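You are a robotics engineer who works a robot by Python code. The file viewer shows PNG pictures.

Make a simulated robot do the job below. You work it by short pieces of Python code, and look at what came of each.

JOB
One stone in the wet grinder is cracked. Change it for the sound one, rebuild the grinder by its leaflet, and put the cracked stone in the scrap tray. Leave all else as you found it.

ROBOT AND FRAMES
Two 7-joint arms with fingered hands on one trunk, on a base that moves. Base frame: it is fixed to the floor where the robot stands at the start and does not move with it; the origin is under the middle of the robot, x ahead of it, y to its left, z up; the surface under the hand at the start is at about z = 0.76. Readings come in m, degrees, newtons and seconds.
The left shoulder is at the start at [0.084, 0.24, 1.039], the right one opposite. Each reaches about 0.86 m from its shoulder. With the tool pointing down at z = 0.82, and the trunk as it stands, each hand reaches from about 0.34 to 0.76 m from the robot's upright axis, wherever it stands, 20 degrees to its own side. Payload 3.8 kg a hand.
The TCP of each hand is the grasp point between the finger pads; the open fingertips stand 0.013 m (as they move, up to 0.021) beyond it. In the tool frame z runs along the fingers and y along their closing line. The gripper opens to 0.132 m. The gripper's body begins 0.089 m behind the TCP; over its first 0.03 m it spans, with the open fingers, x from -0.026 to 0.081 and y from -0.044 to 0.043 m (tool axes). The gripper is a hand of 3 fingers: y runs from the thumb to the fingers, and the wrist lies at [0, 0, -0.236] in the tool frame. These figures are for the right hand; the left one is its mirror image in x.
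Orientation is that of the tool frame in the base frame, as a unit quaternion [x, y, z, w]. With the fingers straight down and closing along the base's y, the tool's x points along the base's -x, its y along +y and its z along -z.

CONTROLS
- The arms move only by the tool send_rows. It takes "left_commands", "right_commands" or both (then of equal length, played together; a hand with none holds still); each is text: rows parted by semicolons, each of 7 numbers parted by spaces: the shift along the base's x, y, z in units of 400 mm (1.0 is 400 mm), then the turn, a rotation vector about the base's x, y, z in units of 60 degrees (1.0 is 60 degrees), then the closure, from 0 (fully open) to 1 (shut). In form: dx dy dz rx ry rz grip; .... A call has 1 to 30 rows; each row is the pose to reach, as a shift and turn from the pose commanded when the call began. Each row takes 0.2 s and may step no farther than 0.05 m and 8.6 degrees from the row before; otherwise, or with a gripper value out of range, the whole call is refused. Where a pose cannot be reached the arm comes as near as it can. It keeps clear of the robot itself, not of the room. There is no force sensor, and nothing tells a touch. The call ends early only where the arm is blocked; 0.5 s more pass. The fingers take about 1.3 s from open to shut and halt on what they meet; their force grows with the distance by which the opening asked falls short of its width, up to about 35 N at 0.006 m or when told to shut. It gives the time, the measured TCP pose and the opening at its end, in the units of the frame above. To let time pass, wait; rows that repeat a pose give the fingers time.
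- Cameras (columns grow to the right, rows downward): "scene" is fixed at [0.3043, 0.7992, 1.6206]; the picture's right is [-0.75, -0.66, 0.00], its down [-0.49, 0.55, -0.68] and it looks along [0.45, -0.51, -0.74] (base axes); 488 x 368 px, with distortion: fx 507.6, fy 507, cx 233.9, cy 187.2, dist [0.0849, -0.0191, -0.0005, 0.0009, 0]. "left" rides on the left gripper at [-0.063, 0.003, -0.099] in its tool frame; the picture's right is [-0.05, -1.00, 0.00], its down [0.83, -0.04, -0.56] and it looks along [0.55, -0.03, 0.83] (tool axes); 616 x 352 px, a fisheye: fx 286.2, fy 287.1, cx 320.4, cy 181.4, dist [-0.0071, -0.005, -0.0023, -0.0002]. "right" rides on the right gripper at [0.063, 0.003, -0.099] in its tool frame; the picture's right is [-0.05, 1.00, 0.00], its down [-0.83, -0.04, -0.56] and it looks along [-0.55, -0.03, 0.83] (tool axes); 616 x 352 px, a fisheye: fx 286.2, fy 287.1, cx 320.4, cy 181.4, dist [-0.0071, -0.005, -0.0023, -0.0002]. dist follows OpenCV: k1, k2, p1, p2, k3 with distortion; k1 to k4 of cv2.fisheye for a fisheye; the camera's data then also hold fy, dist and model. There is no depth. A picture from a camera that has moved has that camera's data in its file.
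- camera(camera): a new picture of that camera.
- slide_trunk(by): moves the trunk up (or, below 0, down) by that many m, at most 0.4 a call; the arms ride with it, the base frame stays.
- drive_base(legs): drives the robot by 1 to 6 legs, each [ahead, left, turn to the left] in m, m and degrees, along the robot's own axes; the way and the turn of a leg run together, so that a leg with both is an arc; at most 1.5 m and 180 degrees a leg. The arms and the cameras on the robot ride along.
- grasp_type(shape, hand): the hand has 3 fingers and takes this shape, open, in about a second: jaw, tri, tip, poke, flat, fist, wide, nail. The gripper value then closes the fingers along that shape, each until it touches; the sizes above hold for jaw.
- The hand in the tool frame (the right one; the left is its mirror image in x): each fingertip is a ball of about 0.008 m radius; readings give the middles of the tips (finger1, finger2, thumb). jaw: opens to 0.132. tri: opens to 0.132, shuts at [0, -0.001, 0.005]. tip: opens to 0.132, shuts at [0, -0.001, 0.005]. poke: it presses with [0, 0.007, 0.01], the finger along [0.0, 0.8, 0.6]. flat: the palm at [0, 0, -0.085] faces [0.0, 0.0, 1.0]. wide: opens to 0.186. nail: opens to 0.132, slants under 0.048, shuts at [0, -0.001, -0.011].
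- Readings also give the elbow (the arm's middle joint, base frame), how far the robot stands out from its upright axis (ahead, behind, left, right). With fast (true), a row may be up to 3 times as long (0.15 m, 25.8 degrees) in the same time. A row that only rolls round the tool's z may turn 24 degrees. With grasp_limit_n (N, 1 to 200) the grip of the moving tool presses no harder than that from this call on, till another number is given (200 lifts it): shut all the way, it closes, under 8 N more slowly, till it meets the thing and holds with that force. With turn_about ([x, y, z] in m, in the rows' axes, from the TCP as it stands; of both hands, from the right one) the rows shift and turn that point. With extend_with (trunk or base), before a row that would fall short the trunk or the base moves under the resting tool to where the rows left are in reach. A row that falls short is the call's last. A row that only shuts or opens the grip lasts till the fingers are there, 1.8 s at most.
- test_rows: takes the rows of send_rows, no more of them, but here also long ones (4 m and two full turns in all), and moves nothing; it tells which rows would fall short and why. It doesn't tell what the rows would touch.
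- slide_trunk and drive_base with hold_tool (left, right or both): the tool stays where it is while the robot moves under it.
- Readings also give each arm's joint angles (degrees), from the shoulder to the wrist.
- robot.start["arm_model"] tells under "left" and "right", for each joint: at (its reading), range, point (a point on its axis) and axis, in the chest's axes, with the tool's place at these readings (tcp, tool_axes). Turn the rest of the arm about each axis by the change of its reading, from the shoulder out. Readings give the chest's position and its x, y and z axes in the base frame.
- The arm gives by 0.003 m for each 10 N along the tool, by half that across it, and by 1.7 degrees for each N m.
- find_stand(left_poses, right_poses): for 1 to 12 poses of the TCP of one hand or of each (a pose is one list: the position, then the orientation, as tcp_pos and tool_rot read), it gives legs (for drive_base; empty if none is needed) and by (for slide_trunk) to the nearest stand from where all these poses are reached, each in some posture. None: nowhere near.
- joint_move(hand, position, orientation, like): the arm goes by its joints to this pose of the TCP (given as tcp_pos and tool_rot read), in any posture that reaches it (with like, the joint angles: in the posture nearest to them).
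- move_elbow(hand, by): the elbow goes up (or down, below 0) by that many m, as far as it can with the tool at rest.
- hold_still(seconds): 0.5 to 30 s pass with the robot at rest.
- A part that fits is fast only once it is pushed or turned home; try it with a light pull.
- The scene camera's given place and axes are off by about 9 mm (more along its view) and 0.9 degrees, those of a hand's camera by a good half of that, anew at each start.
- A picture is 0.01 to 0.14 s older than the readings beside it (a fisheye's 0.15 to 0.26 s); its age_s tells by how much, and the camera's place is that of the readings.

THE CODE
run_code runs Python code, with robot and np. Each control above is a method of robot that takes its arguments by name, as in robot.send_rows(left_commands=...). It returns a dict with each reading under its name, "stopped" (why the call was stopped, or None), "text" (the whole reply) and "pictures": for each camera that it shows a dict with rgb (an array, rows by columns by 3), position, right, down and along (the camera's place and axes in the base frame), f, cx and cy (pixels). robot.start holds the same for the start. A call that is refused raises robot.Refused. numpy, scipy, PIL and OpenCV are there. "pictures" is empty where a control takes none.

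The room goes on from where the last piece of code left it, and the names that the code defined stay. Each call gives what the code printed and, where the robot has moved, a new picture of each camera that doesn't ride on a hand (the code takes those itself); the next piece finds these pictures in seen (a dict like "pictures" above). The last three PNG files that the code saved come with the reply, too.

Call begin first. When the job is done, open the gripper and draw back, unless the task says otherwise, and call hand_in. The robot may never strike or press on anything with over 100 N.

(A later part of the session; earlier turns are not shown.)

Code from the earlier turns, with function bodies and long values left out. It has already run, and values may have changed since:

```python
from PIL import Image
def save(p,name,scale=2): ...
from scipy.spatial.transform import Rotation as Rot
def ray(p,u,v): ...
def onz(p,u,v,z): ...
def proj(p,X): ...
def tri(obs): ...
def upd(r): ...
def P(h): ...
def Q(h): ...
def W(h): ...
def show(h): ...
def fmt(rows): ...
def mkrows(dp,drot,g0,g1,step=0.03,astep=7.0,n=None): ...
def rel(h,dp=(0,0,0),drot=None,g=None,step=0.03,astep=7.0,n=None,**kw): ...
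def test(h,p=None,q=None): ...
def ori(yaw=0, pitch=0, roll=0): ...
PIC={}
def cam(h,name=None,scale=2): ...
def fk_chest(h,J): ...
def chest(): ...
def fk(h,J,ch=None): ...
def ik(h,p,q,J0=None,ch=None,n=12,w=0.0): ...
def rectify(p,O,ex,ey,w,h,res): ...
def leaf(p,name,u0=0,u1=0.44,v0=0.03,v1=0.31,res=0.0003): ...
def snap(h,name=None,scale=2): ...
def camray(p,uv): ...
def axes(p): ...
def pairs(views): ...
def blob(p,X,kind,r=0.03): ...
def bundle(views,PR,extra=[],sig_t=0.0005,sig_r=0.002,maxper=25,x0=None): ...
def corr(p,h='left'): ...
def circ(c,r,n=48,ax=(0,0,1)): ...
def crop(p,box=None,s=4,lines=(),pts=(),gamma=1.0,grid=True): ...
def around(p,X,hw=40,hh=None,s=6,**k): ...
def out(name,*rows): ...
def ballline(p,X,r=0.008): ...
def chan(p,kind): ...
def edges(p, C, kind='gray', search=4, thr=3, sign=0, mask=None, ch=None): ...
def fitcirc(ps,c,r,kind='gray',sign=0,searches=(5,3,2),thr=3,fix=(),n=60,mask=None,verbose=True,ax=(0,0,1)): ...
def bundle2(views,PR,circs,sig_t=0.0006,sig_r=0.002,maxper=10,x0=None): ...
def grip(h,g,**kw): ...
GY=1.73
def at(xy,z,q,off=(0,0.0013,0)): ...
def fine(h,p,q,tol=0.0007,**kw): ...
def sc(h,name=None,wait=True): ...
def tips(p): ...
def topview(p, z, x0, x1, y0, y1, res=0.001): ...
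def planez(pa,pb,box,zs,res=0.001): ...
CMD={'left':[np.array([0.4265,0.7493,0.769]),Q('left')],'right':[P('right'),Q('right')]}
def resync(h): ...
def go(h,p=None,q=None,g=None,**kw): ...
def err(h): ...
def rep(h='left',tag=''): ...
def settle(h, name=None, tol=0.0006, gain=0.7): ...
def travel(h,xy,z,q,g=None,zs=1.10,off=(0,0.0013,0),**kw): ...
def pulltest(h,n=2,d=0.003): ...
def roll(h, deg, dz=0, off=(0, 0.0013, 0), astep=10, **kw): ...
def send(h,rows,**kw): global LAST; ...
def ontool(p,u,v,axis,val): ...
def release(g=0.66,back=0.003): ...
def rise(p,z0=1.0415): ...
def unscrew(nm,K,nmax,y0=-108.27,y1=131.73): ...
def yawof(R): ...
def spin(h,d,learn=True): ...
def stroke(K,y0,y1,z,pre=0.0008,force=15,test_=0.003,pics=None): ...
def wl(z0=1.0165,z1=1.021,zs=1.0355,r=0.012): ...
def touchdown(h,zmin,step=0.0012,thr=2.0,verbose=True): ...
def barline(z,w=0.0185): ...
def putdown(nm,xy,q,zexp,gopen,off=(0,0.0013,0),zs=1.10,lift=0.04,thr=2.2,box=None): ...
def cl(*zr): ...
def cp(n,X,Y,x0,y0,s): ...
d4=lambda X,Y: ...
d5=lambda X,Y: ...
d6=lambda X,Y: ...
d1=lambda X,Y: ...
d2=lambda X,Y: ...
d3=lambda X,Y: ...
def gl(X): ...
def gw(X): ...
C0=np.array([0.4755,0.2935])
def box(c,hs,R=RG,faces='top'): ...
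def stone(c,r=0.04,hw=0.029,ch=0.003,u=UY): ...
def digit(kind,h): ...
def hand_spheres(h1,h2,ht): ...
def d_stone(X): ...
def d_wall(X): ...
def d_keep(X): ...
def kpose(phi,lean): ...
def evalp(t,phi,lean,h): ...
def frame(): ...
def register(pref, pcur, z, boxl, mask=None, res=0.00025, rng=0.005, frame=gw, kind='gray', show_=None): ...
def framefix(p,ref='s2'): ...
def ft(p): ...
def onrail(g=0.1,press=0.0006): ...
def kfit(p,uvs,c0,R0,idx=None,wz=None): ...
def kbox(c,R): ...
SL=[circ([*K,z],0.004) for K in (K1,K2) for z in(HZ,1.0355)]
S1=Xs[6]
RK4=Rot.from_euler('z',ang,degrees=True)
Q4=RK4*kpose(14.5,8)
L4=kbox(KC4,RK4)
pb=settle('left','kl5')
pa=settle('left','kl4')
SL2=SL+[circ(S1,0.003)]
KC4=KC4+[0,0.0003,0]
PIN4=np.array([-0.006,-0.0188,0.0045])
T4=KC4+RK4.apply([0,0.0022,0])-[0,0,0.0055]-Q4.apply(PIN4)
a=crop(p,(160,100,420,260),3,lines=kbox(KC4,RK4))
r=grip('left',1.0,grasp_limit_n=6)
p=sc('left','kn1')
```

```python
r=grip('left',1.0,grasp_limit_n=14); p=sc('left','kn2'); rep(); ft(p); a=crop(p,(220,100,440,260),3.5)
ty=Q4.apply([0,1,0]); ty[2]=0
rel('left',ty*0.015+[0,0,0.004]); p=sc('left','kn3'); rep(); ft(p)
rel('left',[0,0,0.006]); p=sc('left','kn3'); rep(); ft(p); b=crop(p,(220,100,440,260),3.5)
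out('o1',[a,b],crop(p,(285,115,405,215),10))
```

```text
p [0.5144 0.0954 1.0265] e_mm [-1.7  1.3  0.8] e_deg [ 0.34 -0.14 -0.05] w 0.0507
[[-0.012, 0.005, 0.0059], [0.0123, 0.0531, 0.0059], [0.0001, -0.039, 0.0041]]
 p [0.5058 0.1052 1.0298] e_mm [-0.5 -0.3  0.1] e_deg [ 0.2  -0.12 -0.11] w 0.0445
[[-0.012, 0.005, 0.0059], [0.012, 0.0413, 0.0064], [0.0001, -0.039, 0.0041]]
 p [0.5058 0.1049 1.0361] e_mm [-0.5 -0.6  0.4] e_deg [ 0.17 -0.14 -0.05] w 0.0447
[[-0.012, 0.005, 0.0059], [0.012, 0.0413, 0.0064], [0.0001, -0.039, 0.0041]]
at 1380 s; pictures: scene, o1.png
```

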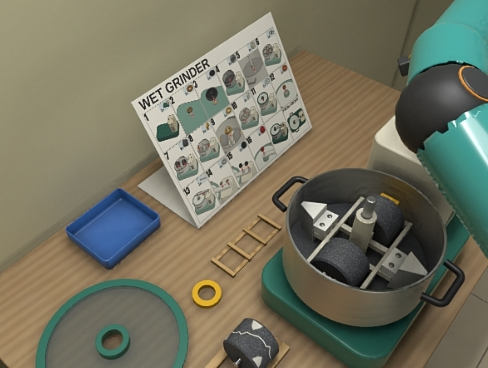

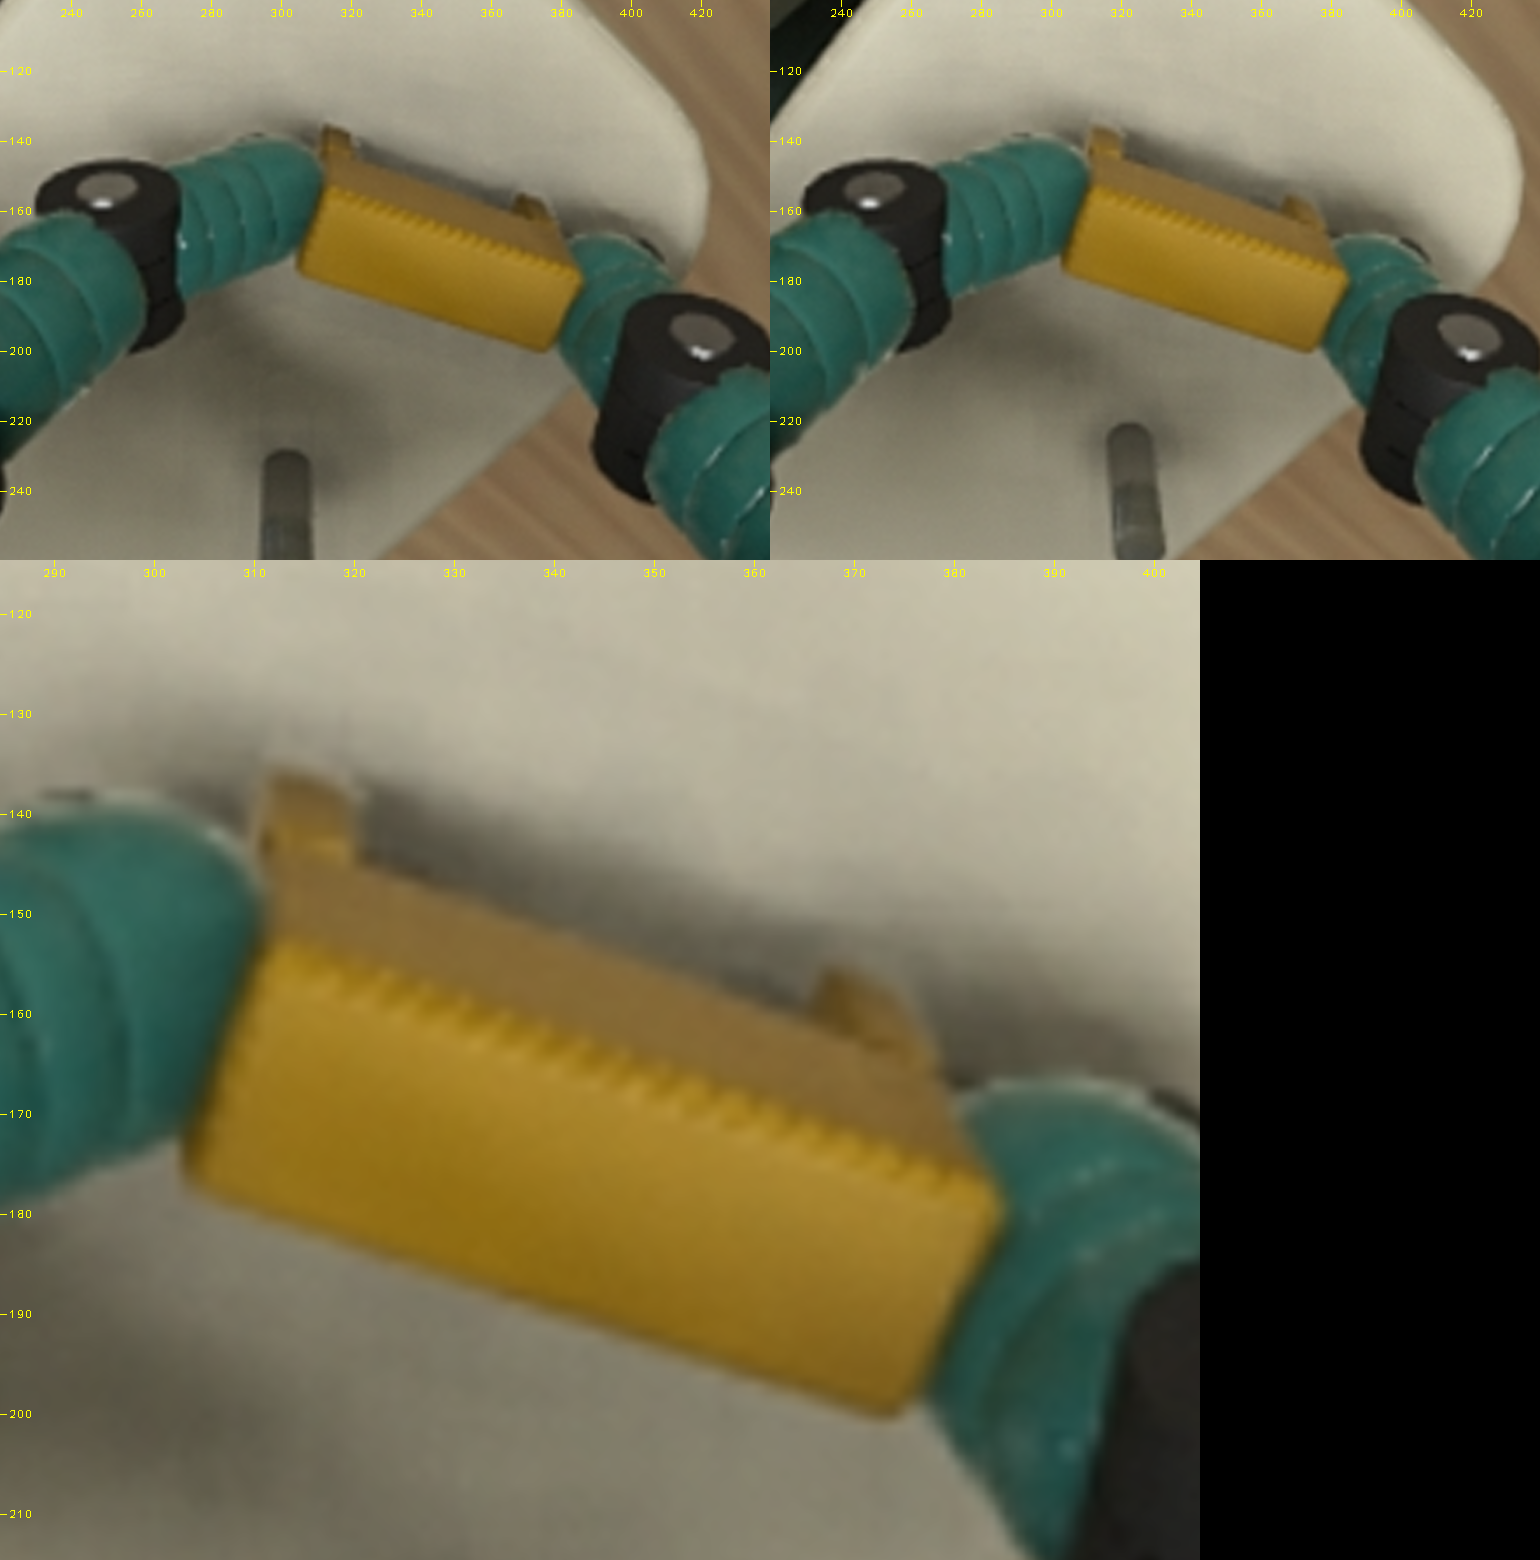

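```python
p=PIC['kn3']
c,R=kfit(p,[(311.3,152),(385.3,177.5),(375,201),(302.5,177.5),(311.7,135),(374.3,157.3)],p['tcp']+p['rot'].apply([-0.005,-0.017,-0.001]),RK4)
KT=(p['rot'].inv().apply(c-p['tcp']),p['rot'].inv()*R); print(KT[0],c,R.as_euler('zyx',degrees=True))
print('tips in keeper frame',[R.inv().apply(t-c).round(4) for t in tips(p)])
def clr(hs,dx=0,dz=0,Rk=Rot.identity()):
    R=Rk*KT[1].inv(); t=np.array([0.0003+dx,0.097,0.943+dz])-R.apply(KT[0]); o={}
    for nm,c_,r in hand_spheres(*hs):
        X=t+R.apply(c_)
        for k,f in(('stone',d_stone),('wall',d_wall),('keep',d_keep)): o[nm+k]=min(o.get(nm+k,9),f(X)-r)
    print(hs,dx,dz,{k:round(float(v)*1000,1) for k,v in o.items()})
for dz in (0.03,0.02,0.01,0): clr((0.005,0.041,0.039),0,dz)
for h in (0.034,0.041,0.044,0.048): clr((h,max(h,0.048),max(h,0.039))); clr((h,max(h,0.048),h),0.004); clr((h,max(h,0.048),h),0.008)
print(PIC['kp0']['ft'],PIC['kp1']['ft'],PIC['kp1']['tcp'])
```

```text
res [ 0.4  0.1  0.2 -0.1 -0.6 -0.2 -0.1  0.1 -0.1  0.2  0.3 -0. ] d [0.5 1.6 1.4] [-1.2 -2.5 -2. ]
[-0.0066 -0.0161 -0.0022] [0.5209 0.0967 1.0397] [-65.8924   0.0322  -2.7507]
tips in keeper frame [array([-0.0222,  0.0005, -0.007 ]), array([-0.0504, -0.0323, -0.0115]), array([ 0.0235,  0.0011, -0.0074])]
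(0.005, 0.041, 0.039) 0 0.03 {'Astone': 10.4, 'Awall': 13.6, 'Akeep': 16.6, 'Bstone': 20.6, 'Bwall': 30.9, 'Bkeep': 38.9, 'Tstone': 10.6, 'Twall': 12.4, 'Tkeep': 15.8}
(0.005, 0.041, 0.039) 0 0.02 {'Astone': 3.5, 'Awall': 12.3, 'Akeep': 7.0, 'Bstone': 14.1, 'Bwall': 28.4, 'Bkeep': 35.7, 'Tstone': 4.1, 'Twall': 9.2, 'Tkeep': 6.5}
(0.005, 0.041, 0.039) 0 0.01 {'Astone': 0.6, 'Awall': 12.0, 'Akeep': -1.4, 'Bstone': 8.8, 'Bwall': 28.1, 'Bkeep': 34.5, 'Tstone': 1.4, 'Twall': 8.2, 'Tkeep': -0.8}
(0.005, 0.041, 0.039) 0 0 {'Astone': -1.8, 'Awall': 12.0, 'Akeep': -2.7, 'Bstone': 4.7, 'Bwall': 28.1, 'Bkeep': 34.5, 'Tstone': 0.9, 'Twall': 8.2, 'Tkeep': -1.3}
(0.034, 0.048, 0.039) 0 0 {'Astone': 6.2, 'Awall': 7.8, 'Akeep': 25.2, 'Bstone': 11.2, 'Bwall': 26.1, 'Bkeep': 41.1, 'Tstone': 0.9, 'Twall': 8.2, 'Tkeep': -1.3}
(0.034, 0.048, 0.034) 0.004 0 {'Astone': 2.6, 'Awall': 10.1, 'Akeep': 21.2, 'Bstone': 7.3, 'Bwall': 28.9, 'Bkeep': 37.9, 'Tstone': -0.4, 'Twall': 8.8, 'Tkeep': -2.1}
(0.034, 0.048, 0.034) 0.008 0 {'Astone': -0.9, 'Awall': 12.2, 'Akeep': 17.2, 'Bstone': 3.5, 'Bwall': 31.6, 'Bkeep': 34.8, 'Tstone': -0.3, 'Twall': 7.4, 'Tkeep': 1.9}
(0.041, 0.048, 0.041) 0 0 {'Astone': 12.3, 'Awall': 6.4, 'Akeep': 32.0, 'Bstone': 11.2, 'Bwall': 26.1, 'Bkeep': 41.1, 'Tstone': 1.4, 'Twall': 7.3, 'Tkeep': 0.6}
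(0.041, 0.048, 0.041) 0.004 0 {'Astone': 8.6, 'Awall': 8.8, 'Akeep': 28.1, 'Bstone': 7.3, 'Bwall': 28.9, 'Bkeep': 37.9, 'Tstone': 1.9, 'Twall': 6.1, 'Tkeep': 4.6}
(0.041, 0.048, 0.041) 0.008 0 {'Astone': 4.9, 'Awall': 11.0, 'Akeep': 24.1, 'Bstone': 3.5, 'Bwall': 31.6, 'Bkeep': 34.8, 'Tstone': 2.0, 'Twall': 4.7, 'Tkeep': 8.6}
(0.044, 0.048, 0.044) 0 0 {'Astone': 15.1, 'Awall': 5.7, 'Akeep': 35.0, 'Bstone': 11.2, 'Bwall': 26.1, 'Bkeep': 41.1, 'Tstone': 2.4, 'Twall': 6.0, 'Tkeep': 3.5}
(0.044, 0.048, 0.044) 0.004 0 {'Astone': 11.3, 'Awall': 8.2, 'Akeep': 31.0, 'Bstone': 7.3, 'Bwall': 28.9, 'Bkeep': 37.9, 'Tstone': 2.8, 'Twall': 4.6, 'Tkeep': 7.5}
(0.044, 0.048, 0.044) 0.008 0 {'Astone': 7.6, 'Awall': 10.5, 'Akeep': 27.1, 'Bstone': 3.5, 'Bwall': 31.6, 'Bkeep': 34.8, 'Tstone': 3.3, 'Twall': 3.2, 'Tkeep': 11.5}
(0.048, 0.048, 0.048) 0 0 {'Astone': 18.7, 'Awall': 4.9, 'Akeep': 38.9, 'Bstone': 11.2, 'Bwall': 26.1, 'Bkeep': 41.1, 'Tstone': 3.9, 'Twall': 4.2, 'Tkeep': 7.3}
(0.048, 0.048, 0.048) 0.004 0 {'Astone': 14.9, 'Awall': 7.4, 'Akeep': 35.0, 'Bstone': 7.3, 'Bwall': 28.9, 'Bkeep': 37.9, 'Tstone': 4.3, 'Twall': 2.8, 'Tkeep': 11.3}
(0.048, 0.048, 0.048) 0.008 0 {'Astone': 11.1, 'Awall': 9.8, 'Akeep': 31.0, 'Bstone': 3.5, 'Bwall': 31.6, 'Bkeep': 34.8, 'Tstone': 5.6, 'Twall': 1.2, 'Tkeep': 15.3}
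[[-0.013, 0.0409, 0.0054], [0.0119, 0.0418, 0.0055], [-0.0003, -0.0417, 0.0047]] [[-0.013, 0.0409, 0.0054], [0.0119, 0.0418, 0.0055], [-0.0003, -0.0417, 0.0047]] [0.4626 0.3833 0.9403]
at 1380 s; pictures: none, as the robot has not moved
```

```python
FA=GY-1.2; RF=Rot.from_euler('z',FA,degrees=True)
KS=np.array([*C0,0.943])+RF.apply([0,0.097,0]); print(KS)
Qi=RF*KT[1].inv(); Ti=KS-Qi.apply(KT[0]); print(Ti,yawof(Qi))
go('left',[*CMD['left'][0][:2],1.09],step=0.02)
go('left',[Ti[0],Ti[1],1.09],Qi,step=0.03); go('left',Ti+[0,0,0.08],Qi,step=0.02); pa=settle('left','ko0'); rep(); ft(pa)
go('left',Ti+[0,0,0.04],Qi,step=0.015); pb=settle('left','ko1'); rep(); ft(pb)
def fork(c,R,zt=0.9275): return box([c[0],c[1],zt],(0.0125,0.005,0),R)
out('o1',[crop(pa,(270,80,410,220),5,gamma=0.7,lines=fork(KS,RF)),crop(pb,(270,80,410,220),5,gamma=0.7,lines=fork(KS,RF))],[crop(PIC['sp5'],(270,65,358,135),8,gamma=0.6,lines=fork(KS,RF)),crop(PIC['sp6'],(290,35,349,82),12,gamma=0.7,lines=fork(KS,RF))])
```

```text
[0.4746 0.3905 0.943 ]
[0.4609 0.38   0.9398] 106.78261529928778
 p [0.4615 0.3783 1.02  ] e_mm [ 0.6 -1.6  0.3] e_deg [0.19 0.03 0.13] w 0.0445
[[-0.012, 0.005, 0.0059], [0.0121, 0.0412, 0.0063], [0.0001, -0.039, 0.0041]]
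 p [0.4608 0.3794 0.9805] e_mm [-0.1 -0.5  0.8] e_deg [0.25 0.04 0.11] w 0.0444
[[-0.012, 0.005, 0.0059], [0.0121, 0.0412, 0.0063], [0.0001, -0.039, 0.0041]]
Traceback (most recent call last):
  File "code159", line 8, in <module>
    out('o1',[crop(pa,(270,80,410,220),5,gamma=0.7,lines=fork(KS,RF)),crop(pb,(270,80,410,220),5,gamma=0.7,lines=fork(KS,RF))],[crop(PIC['sp5'],(270,65,358,135),8,gamma=0.6,lines=fork(KS,RF)),crop(PIC['sp6'],(290,35,349,82),12,gamma=0.7,lines=fork(KS,RF))])
    ~~~^^^^^^^^^^^^^^^^^^^^^^^^^^^^^^^^^^^^^^^^^^^^^^^^^^^^^^^^^^^^^^^^^^^^^^^^^^^^^^^^^^^^^^^^^^^^^^^^^^^^^^^^^^^^^^^^^^^^^^^^^^^^^^^^^^^^^^^^^^^^^^^^^^^^^^^^^^^^^^^^^^^^^^^^^^^^^^^^^^^^^^^^^^^^^^^^^^^^^^^^^^^^^^^^^^^^^^^^^^^^^^^^^^^^^^^^^^^^^^^^^^^^^^^^^^
  File "code22", line 28, in out
    rows=[np.hstack(r) if isinstance(r,(list,tuple)) else r for r in rows]; w=max(r.shape[1] for r in rows)
          ~~~~~~~~~^^^
ValueError: all the input array dimensions except for the concatenation axis must match exactly, but along dimension 0, the array at index 0 has size 560 and the array at index 1 has size 564
at 1388 s; pictures: scene
```

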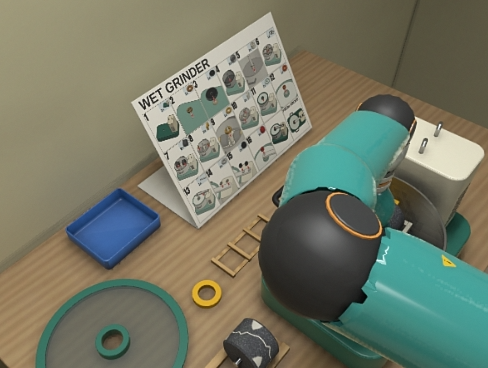

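```python
def out(name,*rows):
    def hs(r):
        if not isinstance(r,(list,tuple)): return r
        h=max(a.shape[0] for a in r); return np.hstack([np.pad(a,((0,h-a.shape[0]),(0,0),(0,0))) for a in r])
    rows=[hs(r) for r in rows]; w=max(r.shape[1] for r in rows)
    Image.fromarray(np.vstack([np.pad(r,((0,0),(0,w-r.shape[1]),(0,0))) for r in rows])).save(name+'.png')
out('o1',[crop(pa,(270,80,410,220),5,gamma=0.7,lines=fork(KS,RF)),crop(pb,(270,80,410,220),5,gamma=0.7,lines=fork(KS,RF))],[crop(PIC['sp5'],(270,65,358,135),8,gamma=0.6,lines=fork(KS,RF)),crop(PIC['sp6'],(290,35,349,82),12,gamma=0.7,lines=fork(KS,RF))])
```

```text
at 1388 s; pictures: o1.png
```

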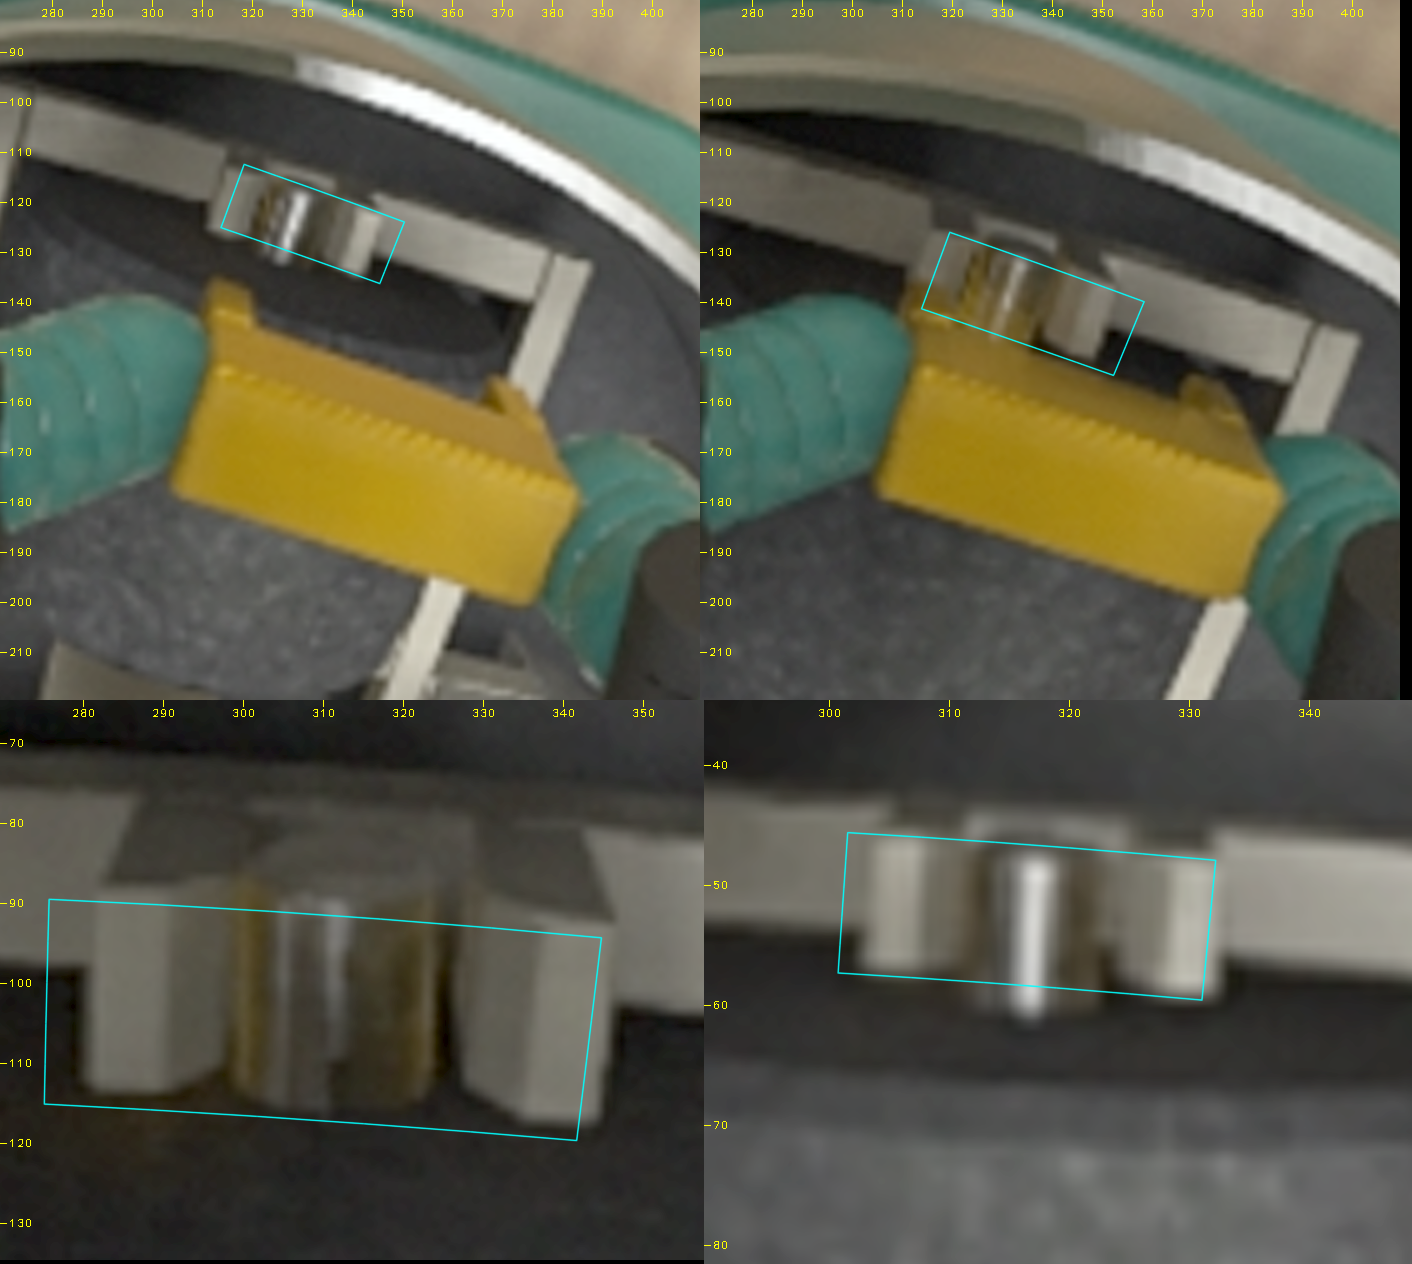

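```python
out('o1',[crop(pa,(305,105,355,145),14,gamma=0.6),crop(pb,(305,118,360,158),14,gamma=0.6)])
Ls=[circ([*C0,1.0305],0.008),circ([*C0,0.992],0.0165),circ([*C0,0.970],0.1215,120)]+frame()
out('o2',crop(pa,s=2.4,gamma=0.7,lines=Ls))
```

```text
at 1388 s; pictures: o1.png, o2.png
```

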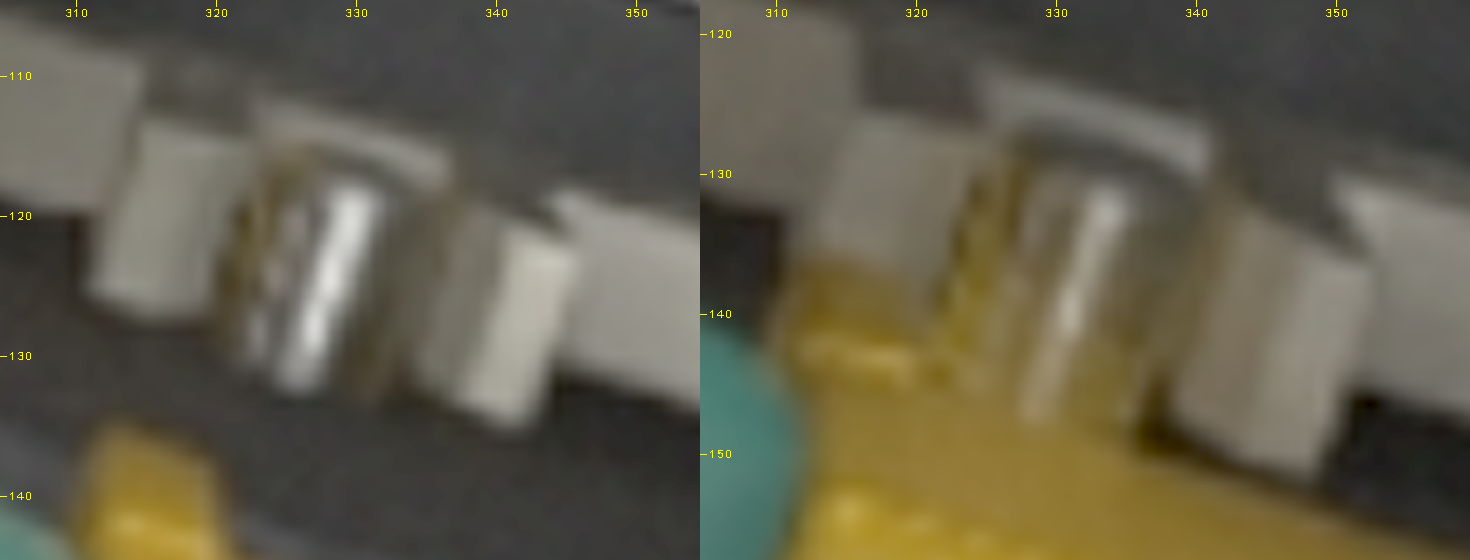

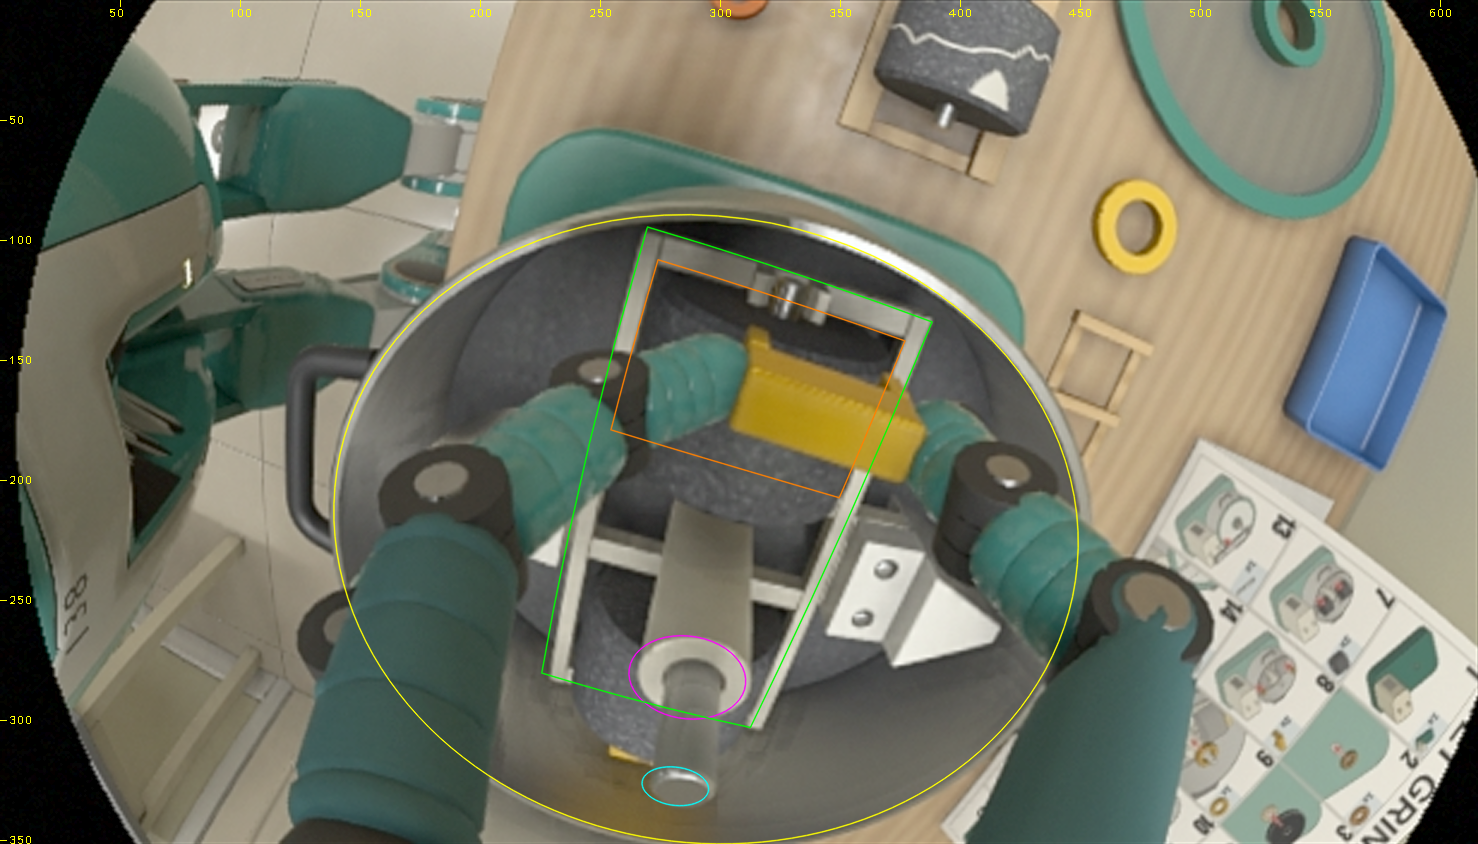

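```python
A_=[(314.7,113),(310.7,125.7),(346,122),(342.3,135.5)]; B_=[(315.7,125),None,(352.7,136),(348.5,151.5)]
for zt in (0.9255,0.927):
    for p_,U in((pa,A_),(pb,B_)): print(zt,[onz(p_,*u,zt)[:2].round(4).tolist() for u in U if u])
for a_,b_ in zip(A_,B_):
    if b_: print(tri([(pa,*a_),(pb,*b_)]))
print('sp5',[onz(PIC['sp5'],*u,0.9265)[:2].round(4).tolist() for u in[(282,87.7),(280.3,113.3),(346.3,92.3),(344.3,117.7)]])
for p_ in(pa,pb): 
    c=p_['tcp']+p_['rot'].apply(KT[0]); R=p_['rot']*KT[1]; print('keeper',c.round(4),R.as_euler('zyx',degrees=True).round(1),'bottom',(c+R.apply([0,0,-0.026])).round(4))
print('rail',[onz(pa,*u,0.9085)[:2].round(4).tolist() for u in[(271.5,96.5),(388,132.5),(229,282),(317,303.5)]])
```

```text
0.9255 [[0.4599, 0.3937], [0.4604, 0.3837], [0.4839, 0.3955], [0.4851, 0.3849]]
0.9255 [[0.4599, 0.3948], [0.4834, 0.3962], [0.4847, 0.3861]]
0.927 [[0.4598, 0.394], [0.4603, 0.384], [0.4836, 0.3957], [0.4848, 0.3852]]
0.927 [[0.4598, 0.3951], [0.483, 0.3965], [0.4843, 0.3865]]
(array([0.4613, 0.3902, 0.9039]), array([0.0002, 0.0002]))
(array([0.4866, 0.3931, 0.91  ]), array([0.0001, 0.0001]))
(array([0.4887, 0.3811, 0.9067]), array([0.0003, 0.0003]))
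sp5 [[0.4642, 0.3959], [0.464, 0.3858], [0.4877, 0.3961], [0.4882, 0.3861]]
keeper [0.4752 0.3889 1.0233] [0.7 0.  0.2] bottom [0.4752 0.389  0.9973]
keeper [0.4744 0.39   0.9838] [0.6 0.  0.2] bottom [0.4744 0.3901 0.9578]
rail [[0.4243, 0.3922], [0.5226, 0.3974], [0.4327, 0.1892], [0.5347, 0.194]]
at 1388 s; pictures: none, as the robot has not moved
```

```python
FA=3.0; RF=Rot.from_euler('z',FA,degrees=True); KS=np.array([0.4721,0.3906,0.943])
Qi=RF*KT[1].inv(); Ti=KS-Qi.apply(KT[0])
go('left',Ti+[0,0,0.028],Qi,step=0.006); settle('left'); go('left',Ti+[0,0,0.017],Qi,step=0.005); p=settle('left','ko2',tol=0.0003); rep(); ft(p)
def kinfo(p):
    c=p['tcp']+p['rot'].apply(KT[0]); R=p['rot']*KT[1]; print('keeper',c.round(4),R.as_euler('zyx',degrees=True).round(1),'bottom',(c+R.apply([0,0,-0.026])).round(4)); return c,R
c,R=kinfo(p)
def shadow(c,R,z=0.9265):
    b=c+R.apply([0,0,-0.026]); Rz=Rot.from_euler('z',R.as_euler('zyx')[0]); return sum([box([*(b+Rz.apply([s*0.0149,0,0]))[:2],z],(0.0021,0.006,0),Rz) for s in(-1,1)],[])
out('o1',[crop(p,(295,120,395,205),8,gamma=0.6),crop(p,(295,120,395,205),8,gamma=0.6,lines=shadow(c,R)+fork(KS,RF,0.9265))])
```

```text
p [0.4588 0.3792 0.9568] e_mm [-0.1 -0.4  0. ] e_deg [ 0.34 -0.01 -0.12] w 0.0444
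[[-0.012, 0.005, 0.0059], [0.0121, 0.0412, 0.0063], [0.0001, -0.039, 0.0041]]
keeper [0.472  0.3902 0.9601] [ 2.9 -0.   0.3] bottom [0.472  0.3904 0.9341]
at 1391 s; pictures: scene, o1.png
```

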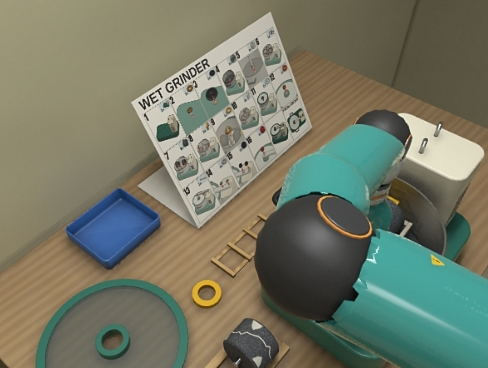

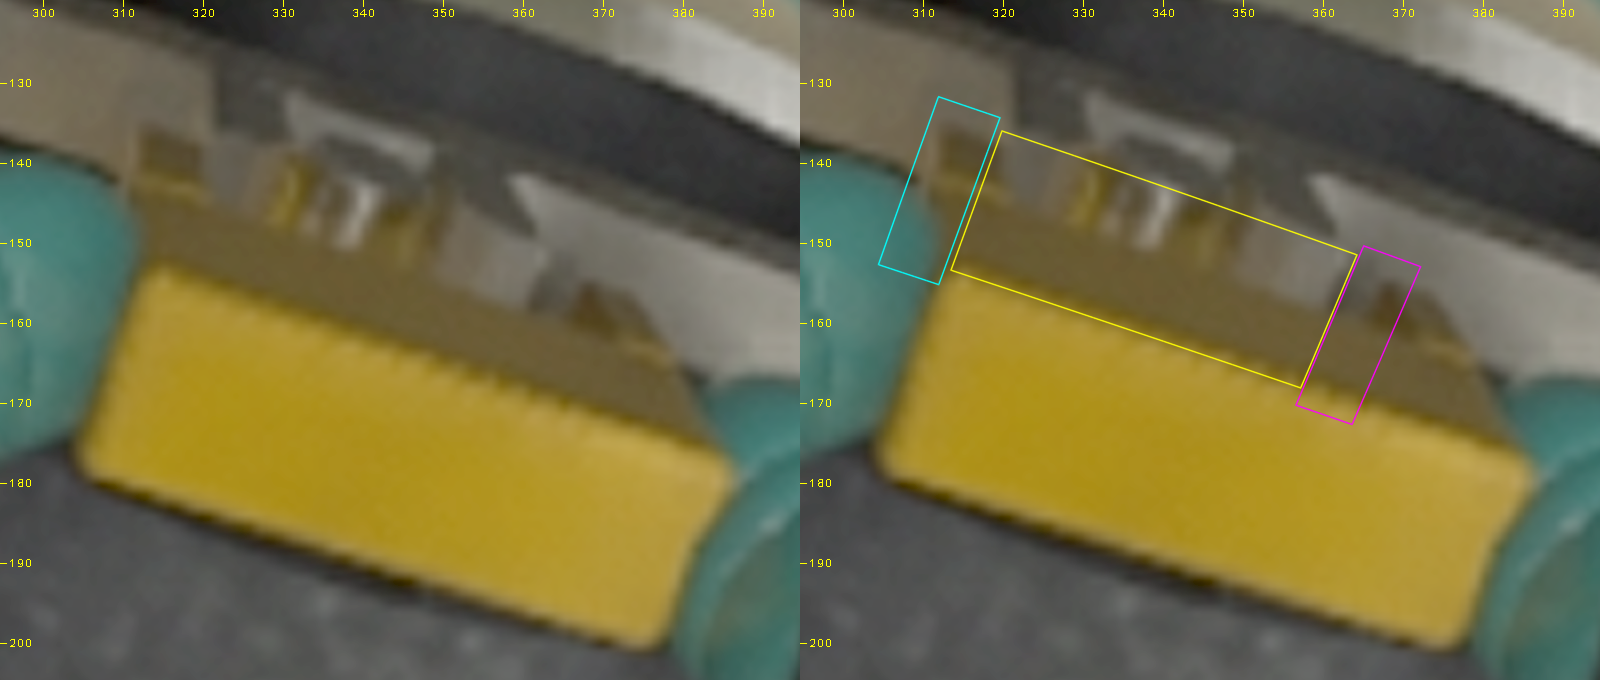

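```python
ims=[]
for dz in (0.0125,0.0105,0.0085,0.0065):
    go('left',Ti+[0,0,dz],Qi,step=0.003); p=sc('left','ko3'); rep(); c,R=kinfo(p); ims.append(crop(p,(295,120,395,205),7,gamma=0.6))
    if err('left')[0][2]>2.2: break
ft(p)
out('o1',ims[:2],*([ims[2:]] if len(ims)>2 else []))
```

```text
p [0.4591 0.3791 0.9534] e_mm [ 0.2 -0.4  1.2] e_deg [ 0.33 -0.09 -0.08] w 0.0444
keeper [0.4723 0.3902 0.9568] [ 2.9 -0.1  0.3] bottom [0.4723 0.3903 0.9308]
 p [0.4588 0.379  0.9518] e_mm [-0.1 -0.5  1.6] e_deg [ 0.34  0.02 -0.16] w 0.0444
keeper [0.4721 0.3901 0.9551] [2.8 0.  0.3] bottom [0.4721 0.3902 0.9291]
 p [0.4587 0.3788 0.9497] e_mm [-0.2 -0.7  1.5] e_deg [ 0.31  0.02 -0.14] w 0.0444
keeper [0.472  0.3898 0.953 ] [2.9 0.  0.3] bottom [0.4719 0.39   0.927 ]
 p [0.4589 0.3798 0.9473] e_mm [-0.   0.3  1.1] e_deg [ 0.33  0.1  -0.14] w 0.0444
keeper [0.4721 0.3908 0.9506] [2.9 0.1 0.3] bottom [0.4721 0.391  0.9246]
[[-0.012, 0.005, 0.0059], [0.0121, 0.0412, 0.0063], [0.0001, -0.039, 0.0041]]
at 1395 s; pictures: scene, o1.png
```

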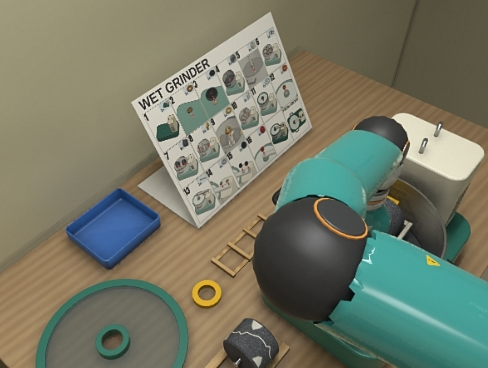

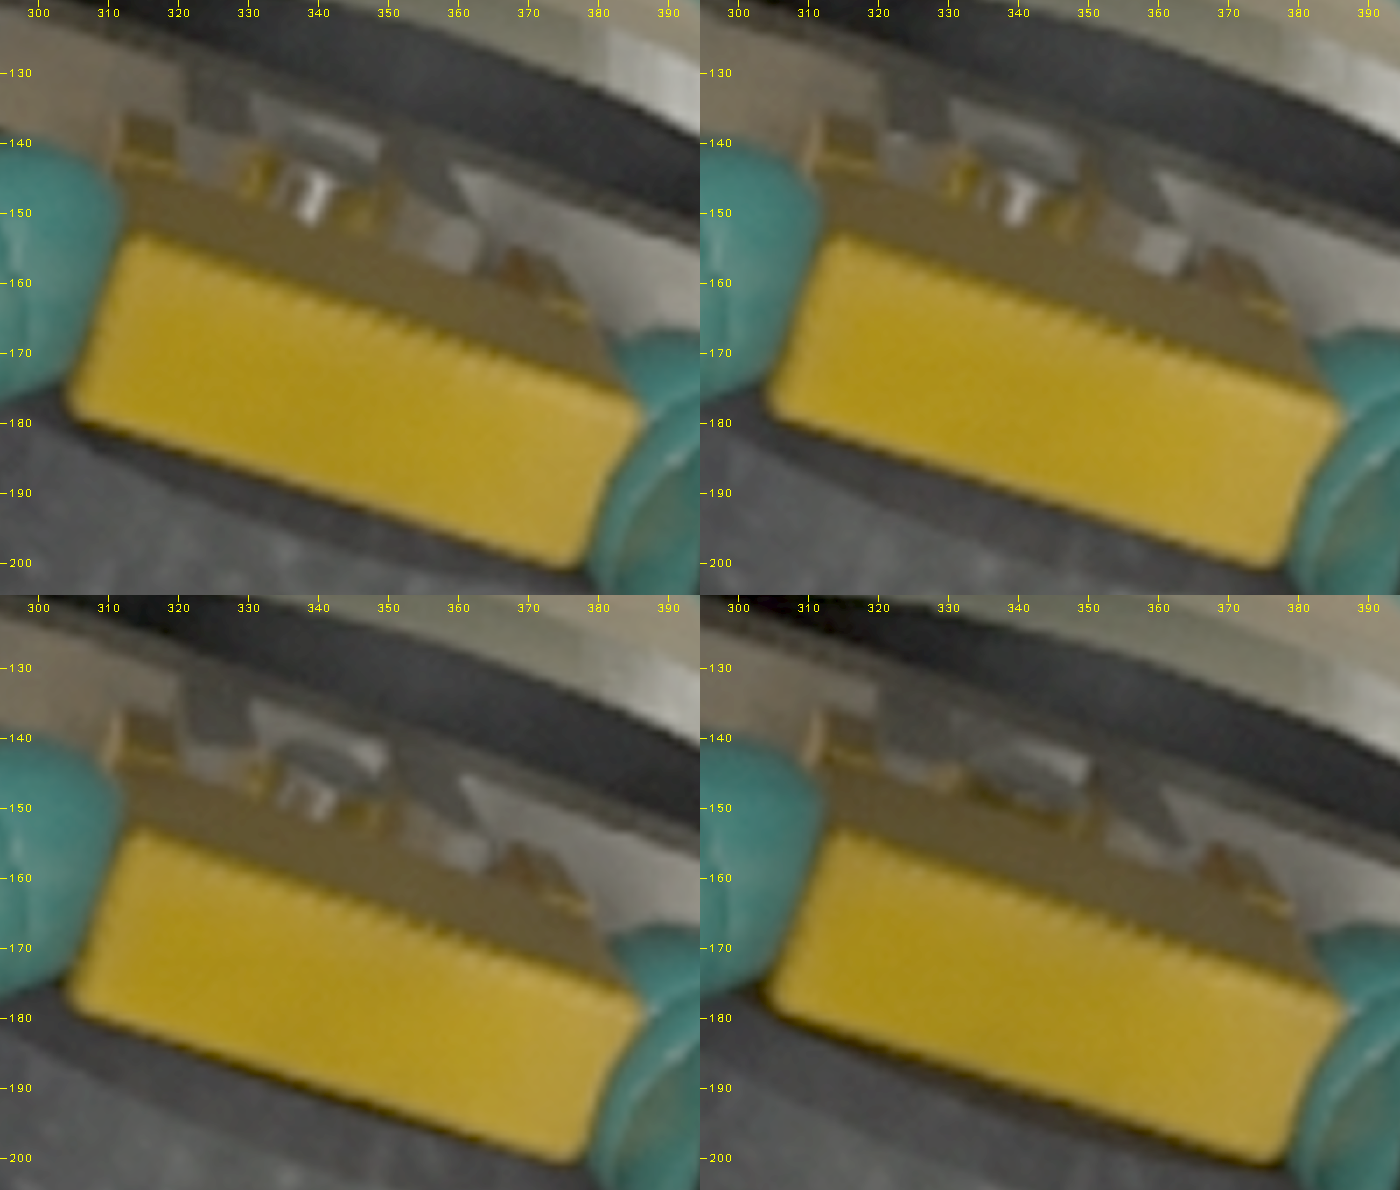

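```python
ims=[]
for dz in (0.0045,0.0025,0.001,-0.0005,-0.002,-0.0035):
    go('left',Ti+[0,0,dz],Qi,step=0.003); p=sc('left','ko4'); rep(); c,R=kinfo(p); ims.append(crop(p,(295,120,395,205),5,gamma=0.6))
    if err('left')[0][2]>3.0: break
ft(p)
out('o1',ims[:3],*([ims[3:]] if len(ims)>3 else []))
```

```text
p [0.4592 0.3797 0.9453] e_mm [0.3 0.2 1. ] e_deg [ 0.35  0.12 -0.17] w 0.0449
keeper [0.4724 0.3907 0.9486] [2.8 0.1 0.4] bottom [0.4724 0.3909 0.9226]
 p [0.4587 0.3798 0.9429] e_mm [-0.2  0.3  0.7] e_deg [ 0.28  0.07 -0.19] w 0.0449
keeper [0.472  0.3909 0.9462] [2.8 0.1 0.3] bottom [0.4719 0.391  0.9202]
 p [0.4594 0.3797 0.9427] e_mm [0.5 0.2 2. ] e_deg [ 0.3   0.1  -0.15] w 0.0449
keeper [0.4727 0.3908 0.946 ] [2.8 0.1 0.3] bottom [0.4726 0.3909 0.92  ]
 p [0.4581 0.3794 0.9398] e_mm [-0.8 -0.1  0.5] e_deg [ 0.4   0.19 -0.2 ] w 0.045
keeper [0.4713 0.3905 0.943 ] [2.8 0.2 0.4] bottom [0.4712 0.3907 0.917 ]
 p [0.4588 0.3803 0.9391] e_mm [-0.1  0.8  1.3] e_deg [ 0.39  0.13 -0.27] w 0.045
keeper [0.472  0.3913 0.9424] [2.7 0.1 0.4] bottom [0.472  0.3915 0.9164]
 p [0.4595 0.3803 0.9372] e_mm [0.6 0.8 0.9] e_deg [ 0.42 -0.05 -0.21] w 0.045
keeper [0.4728 0.3913 0.9405] [ 2.8 -0.1  0.4] bottom [0.4728 0.3915 0.9145]
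[[-0.0121, 0.0046, 0.0057], [0.0121, 0.0412, 0.0063], [0.0001, -0.039, 0.0041]]
at 1401 s; pictures: scene, o1.png
```

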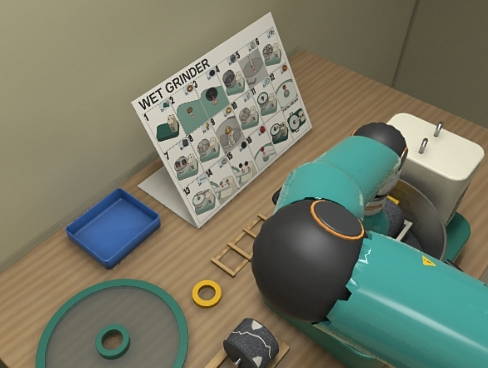

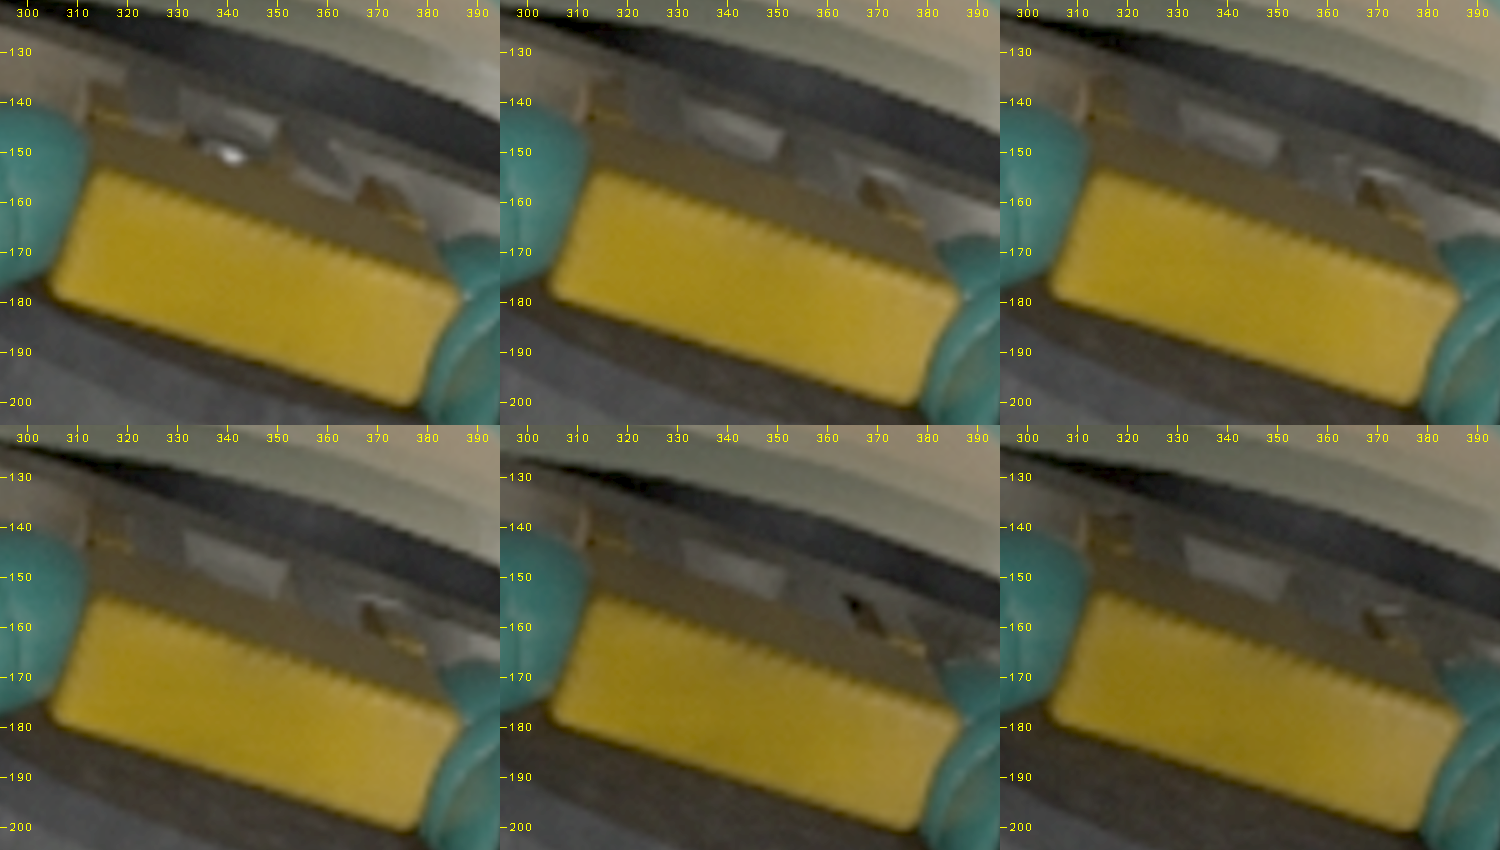

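```python
ims=[]
for dz in (-0.005,-0.0065,-0.008,-0.0095):
    go('left',Ti+[0,0,dz],Qi,step=0.003); p=sc('left','ko5'); rep(); c,R=kinfo(p); ims.append(crop(p,(295,120,395,205),7,gamma=0.55))
    if err('left')[0][2]>2.8: break
ft(p)
out('o1',ims[:2],*([ims[2:]] if len(ims)>2 else []))
```

```text
p [0.4586 0.3794 0.9372] e_mm [-0.3 -0.1  2.4] e_deg [ 0.48 -0.24 -0.19] w 0.045
keeper [0.4718 0.3904 0.9406] [ 2.8 -0.2  0.5] bottom [0.4719 0.3906 0.9146]
 p [0.4585 0.3789 0.9366] e_mm [-0.5 -0.6  3.4] e_deg [ 0.44 -0.17 -0.32] w 0.0449
keeper [0.4717 0.3899 0.94  ] [ 2.7 -0.2  0.4] bottom [0.4718 0.3901 0.914 ]
[[-0.0121, 0.0046, 0.0057], [0.0121, 0.0412, 0.0063], [0.0001, -0.039, 0.0041]]
at 1403 s; pictures: scene, o1.png
```

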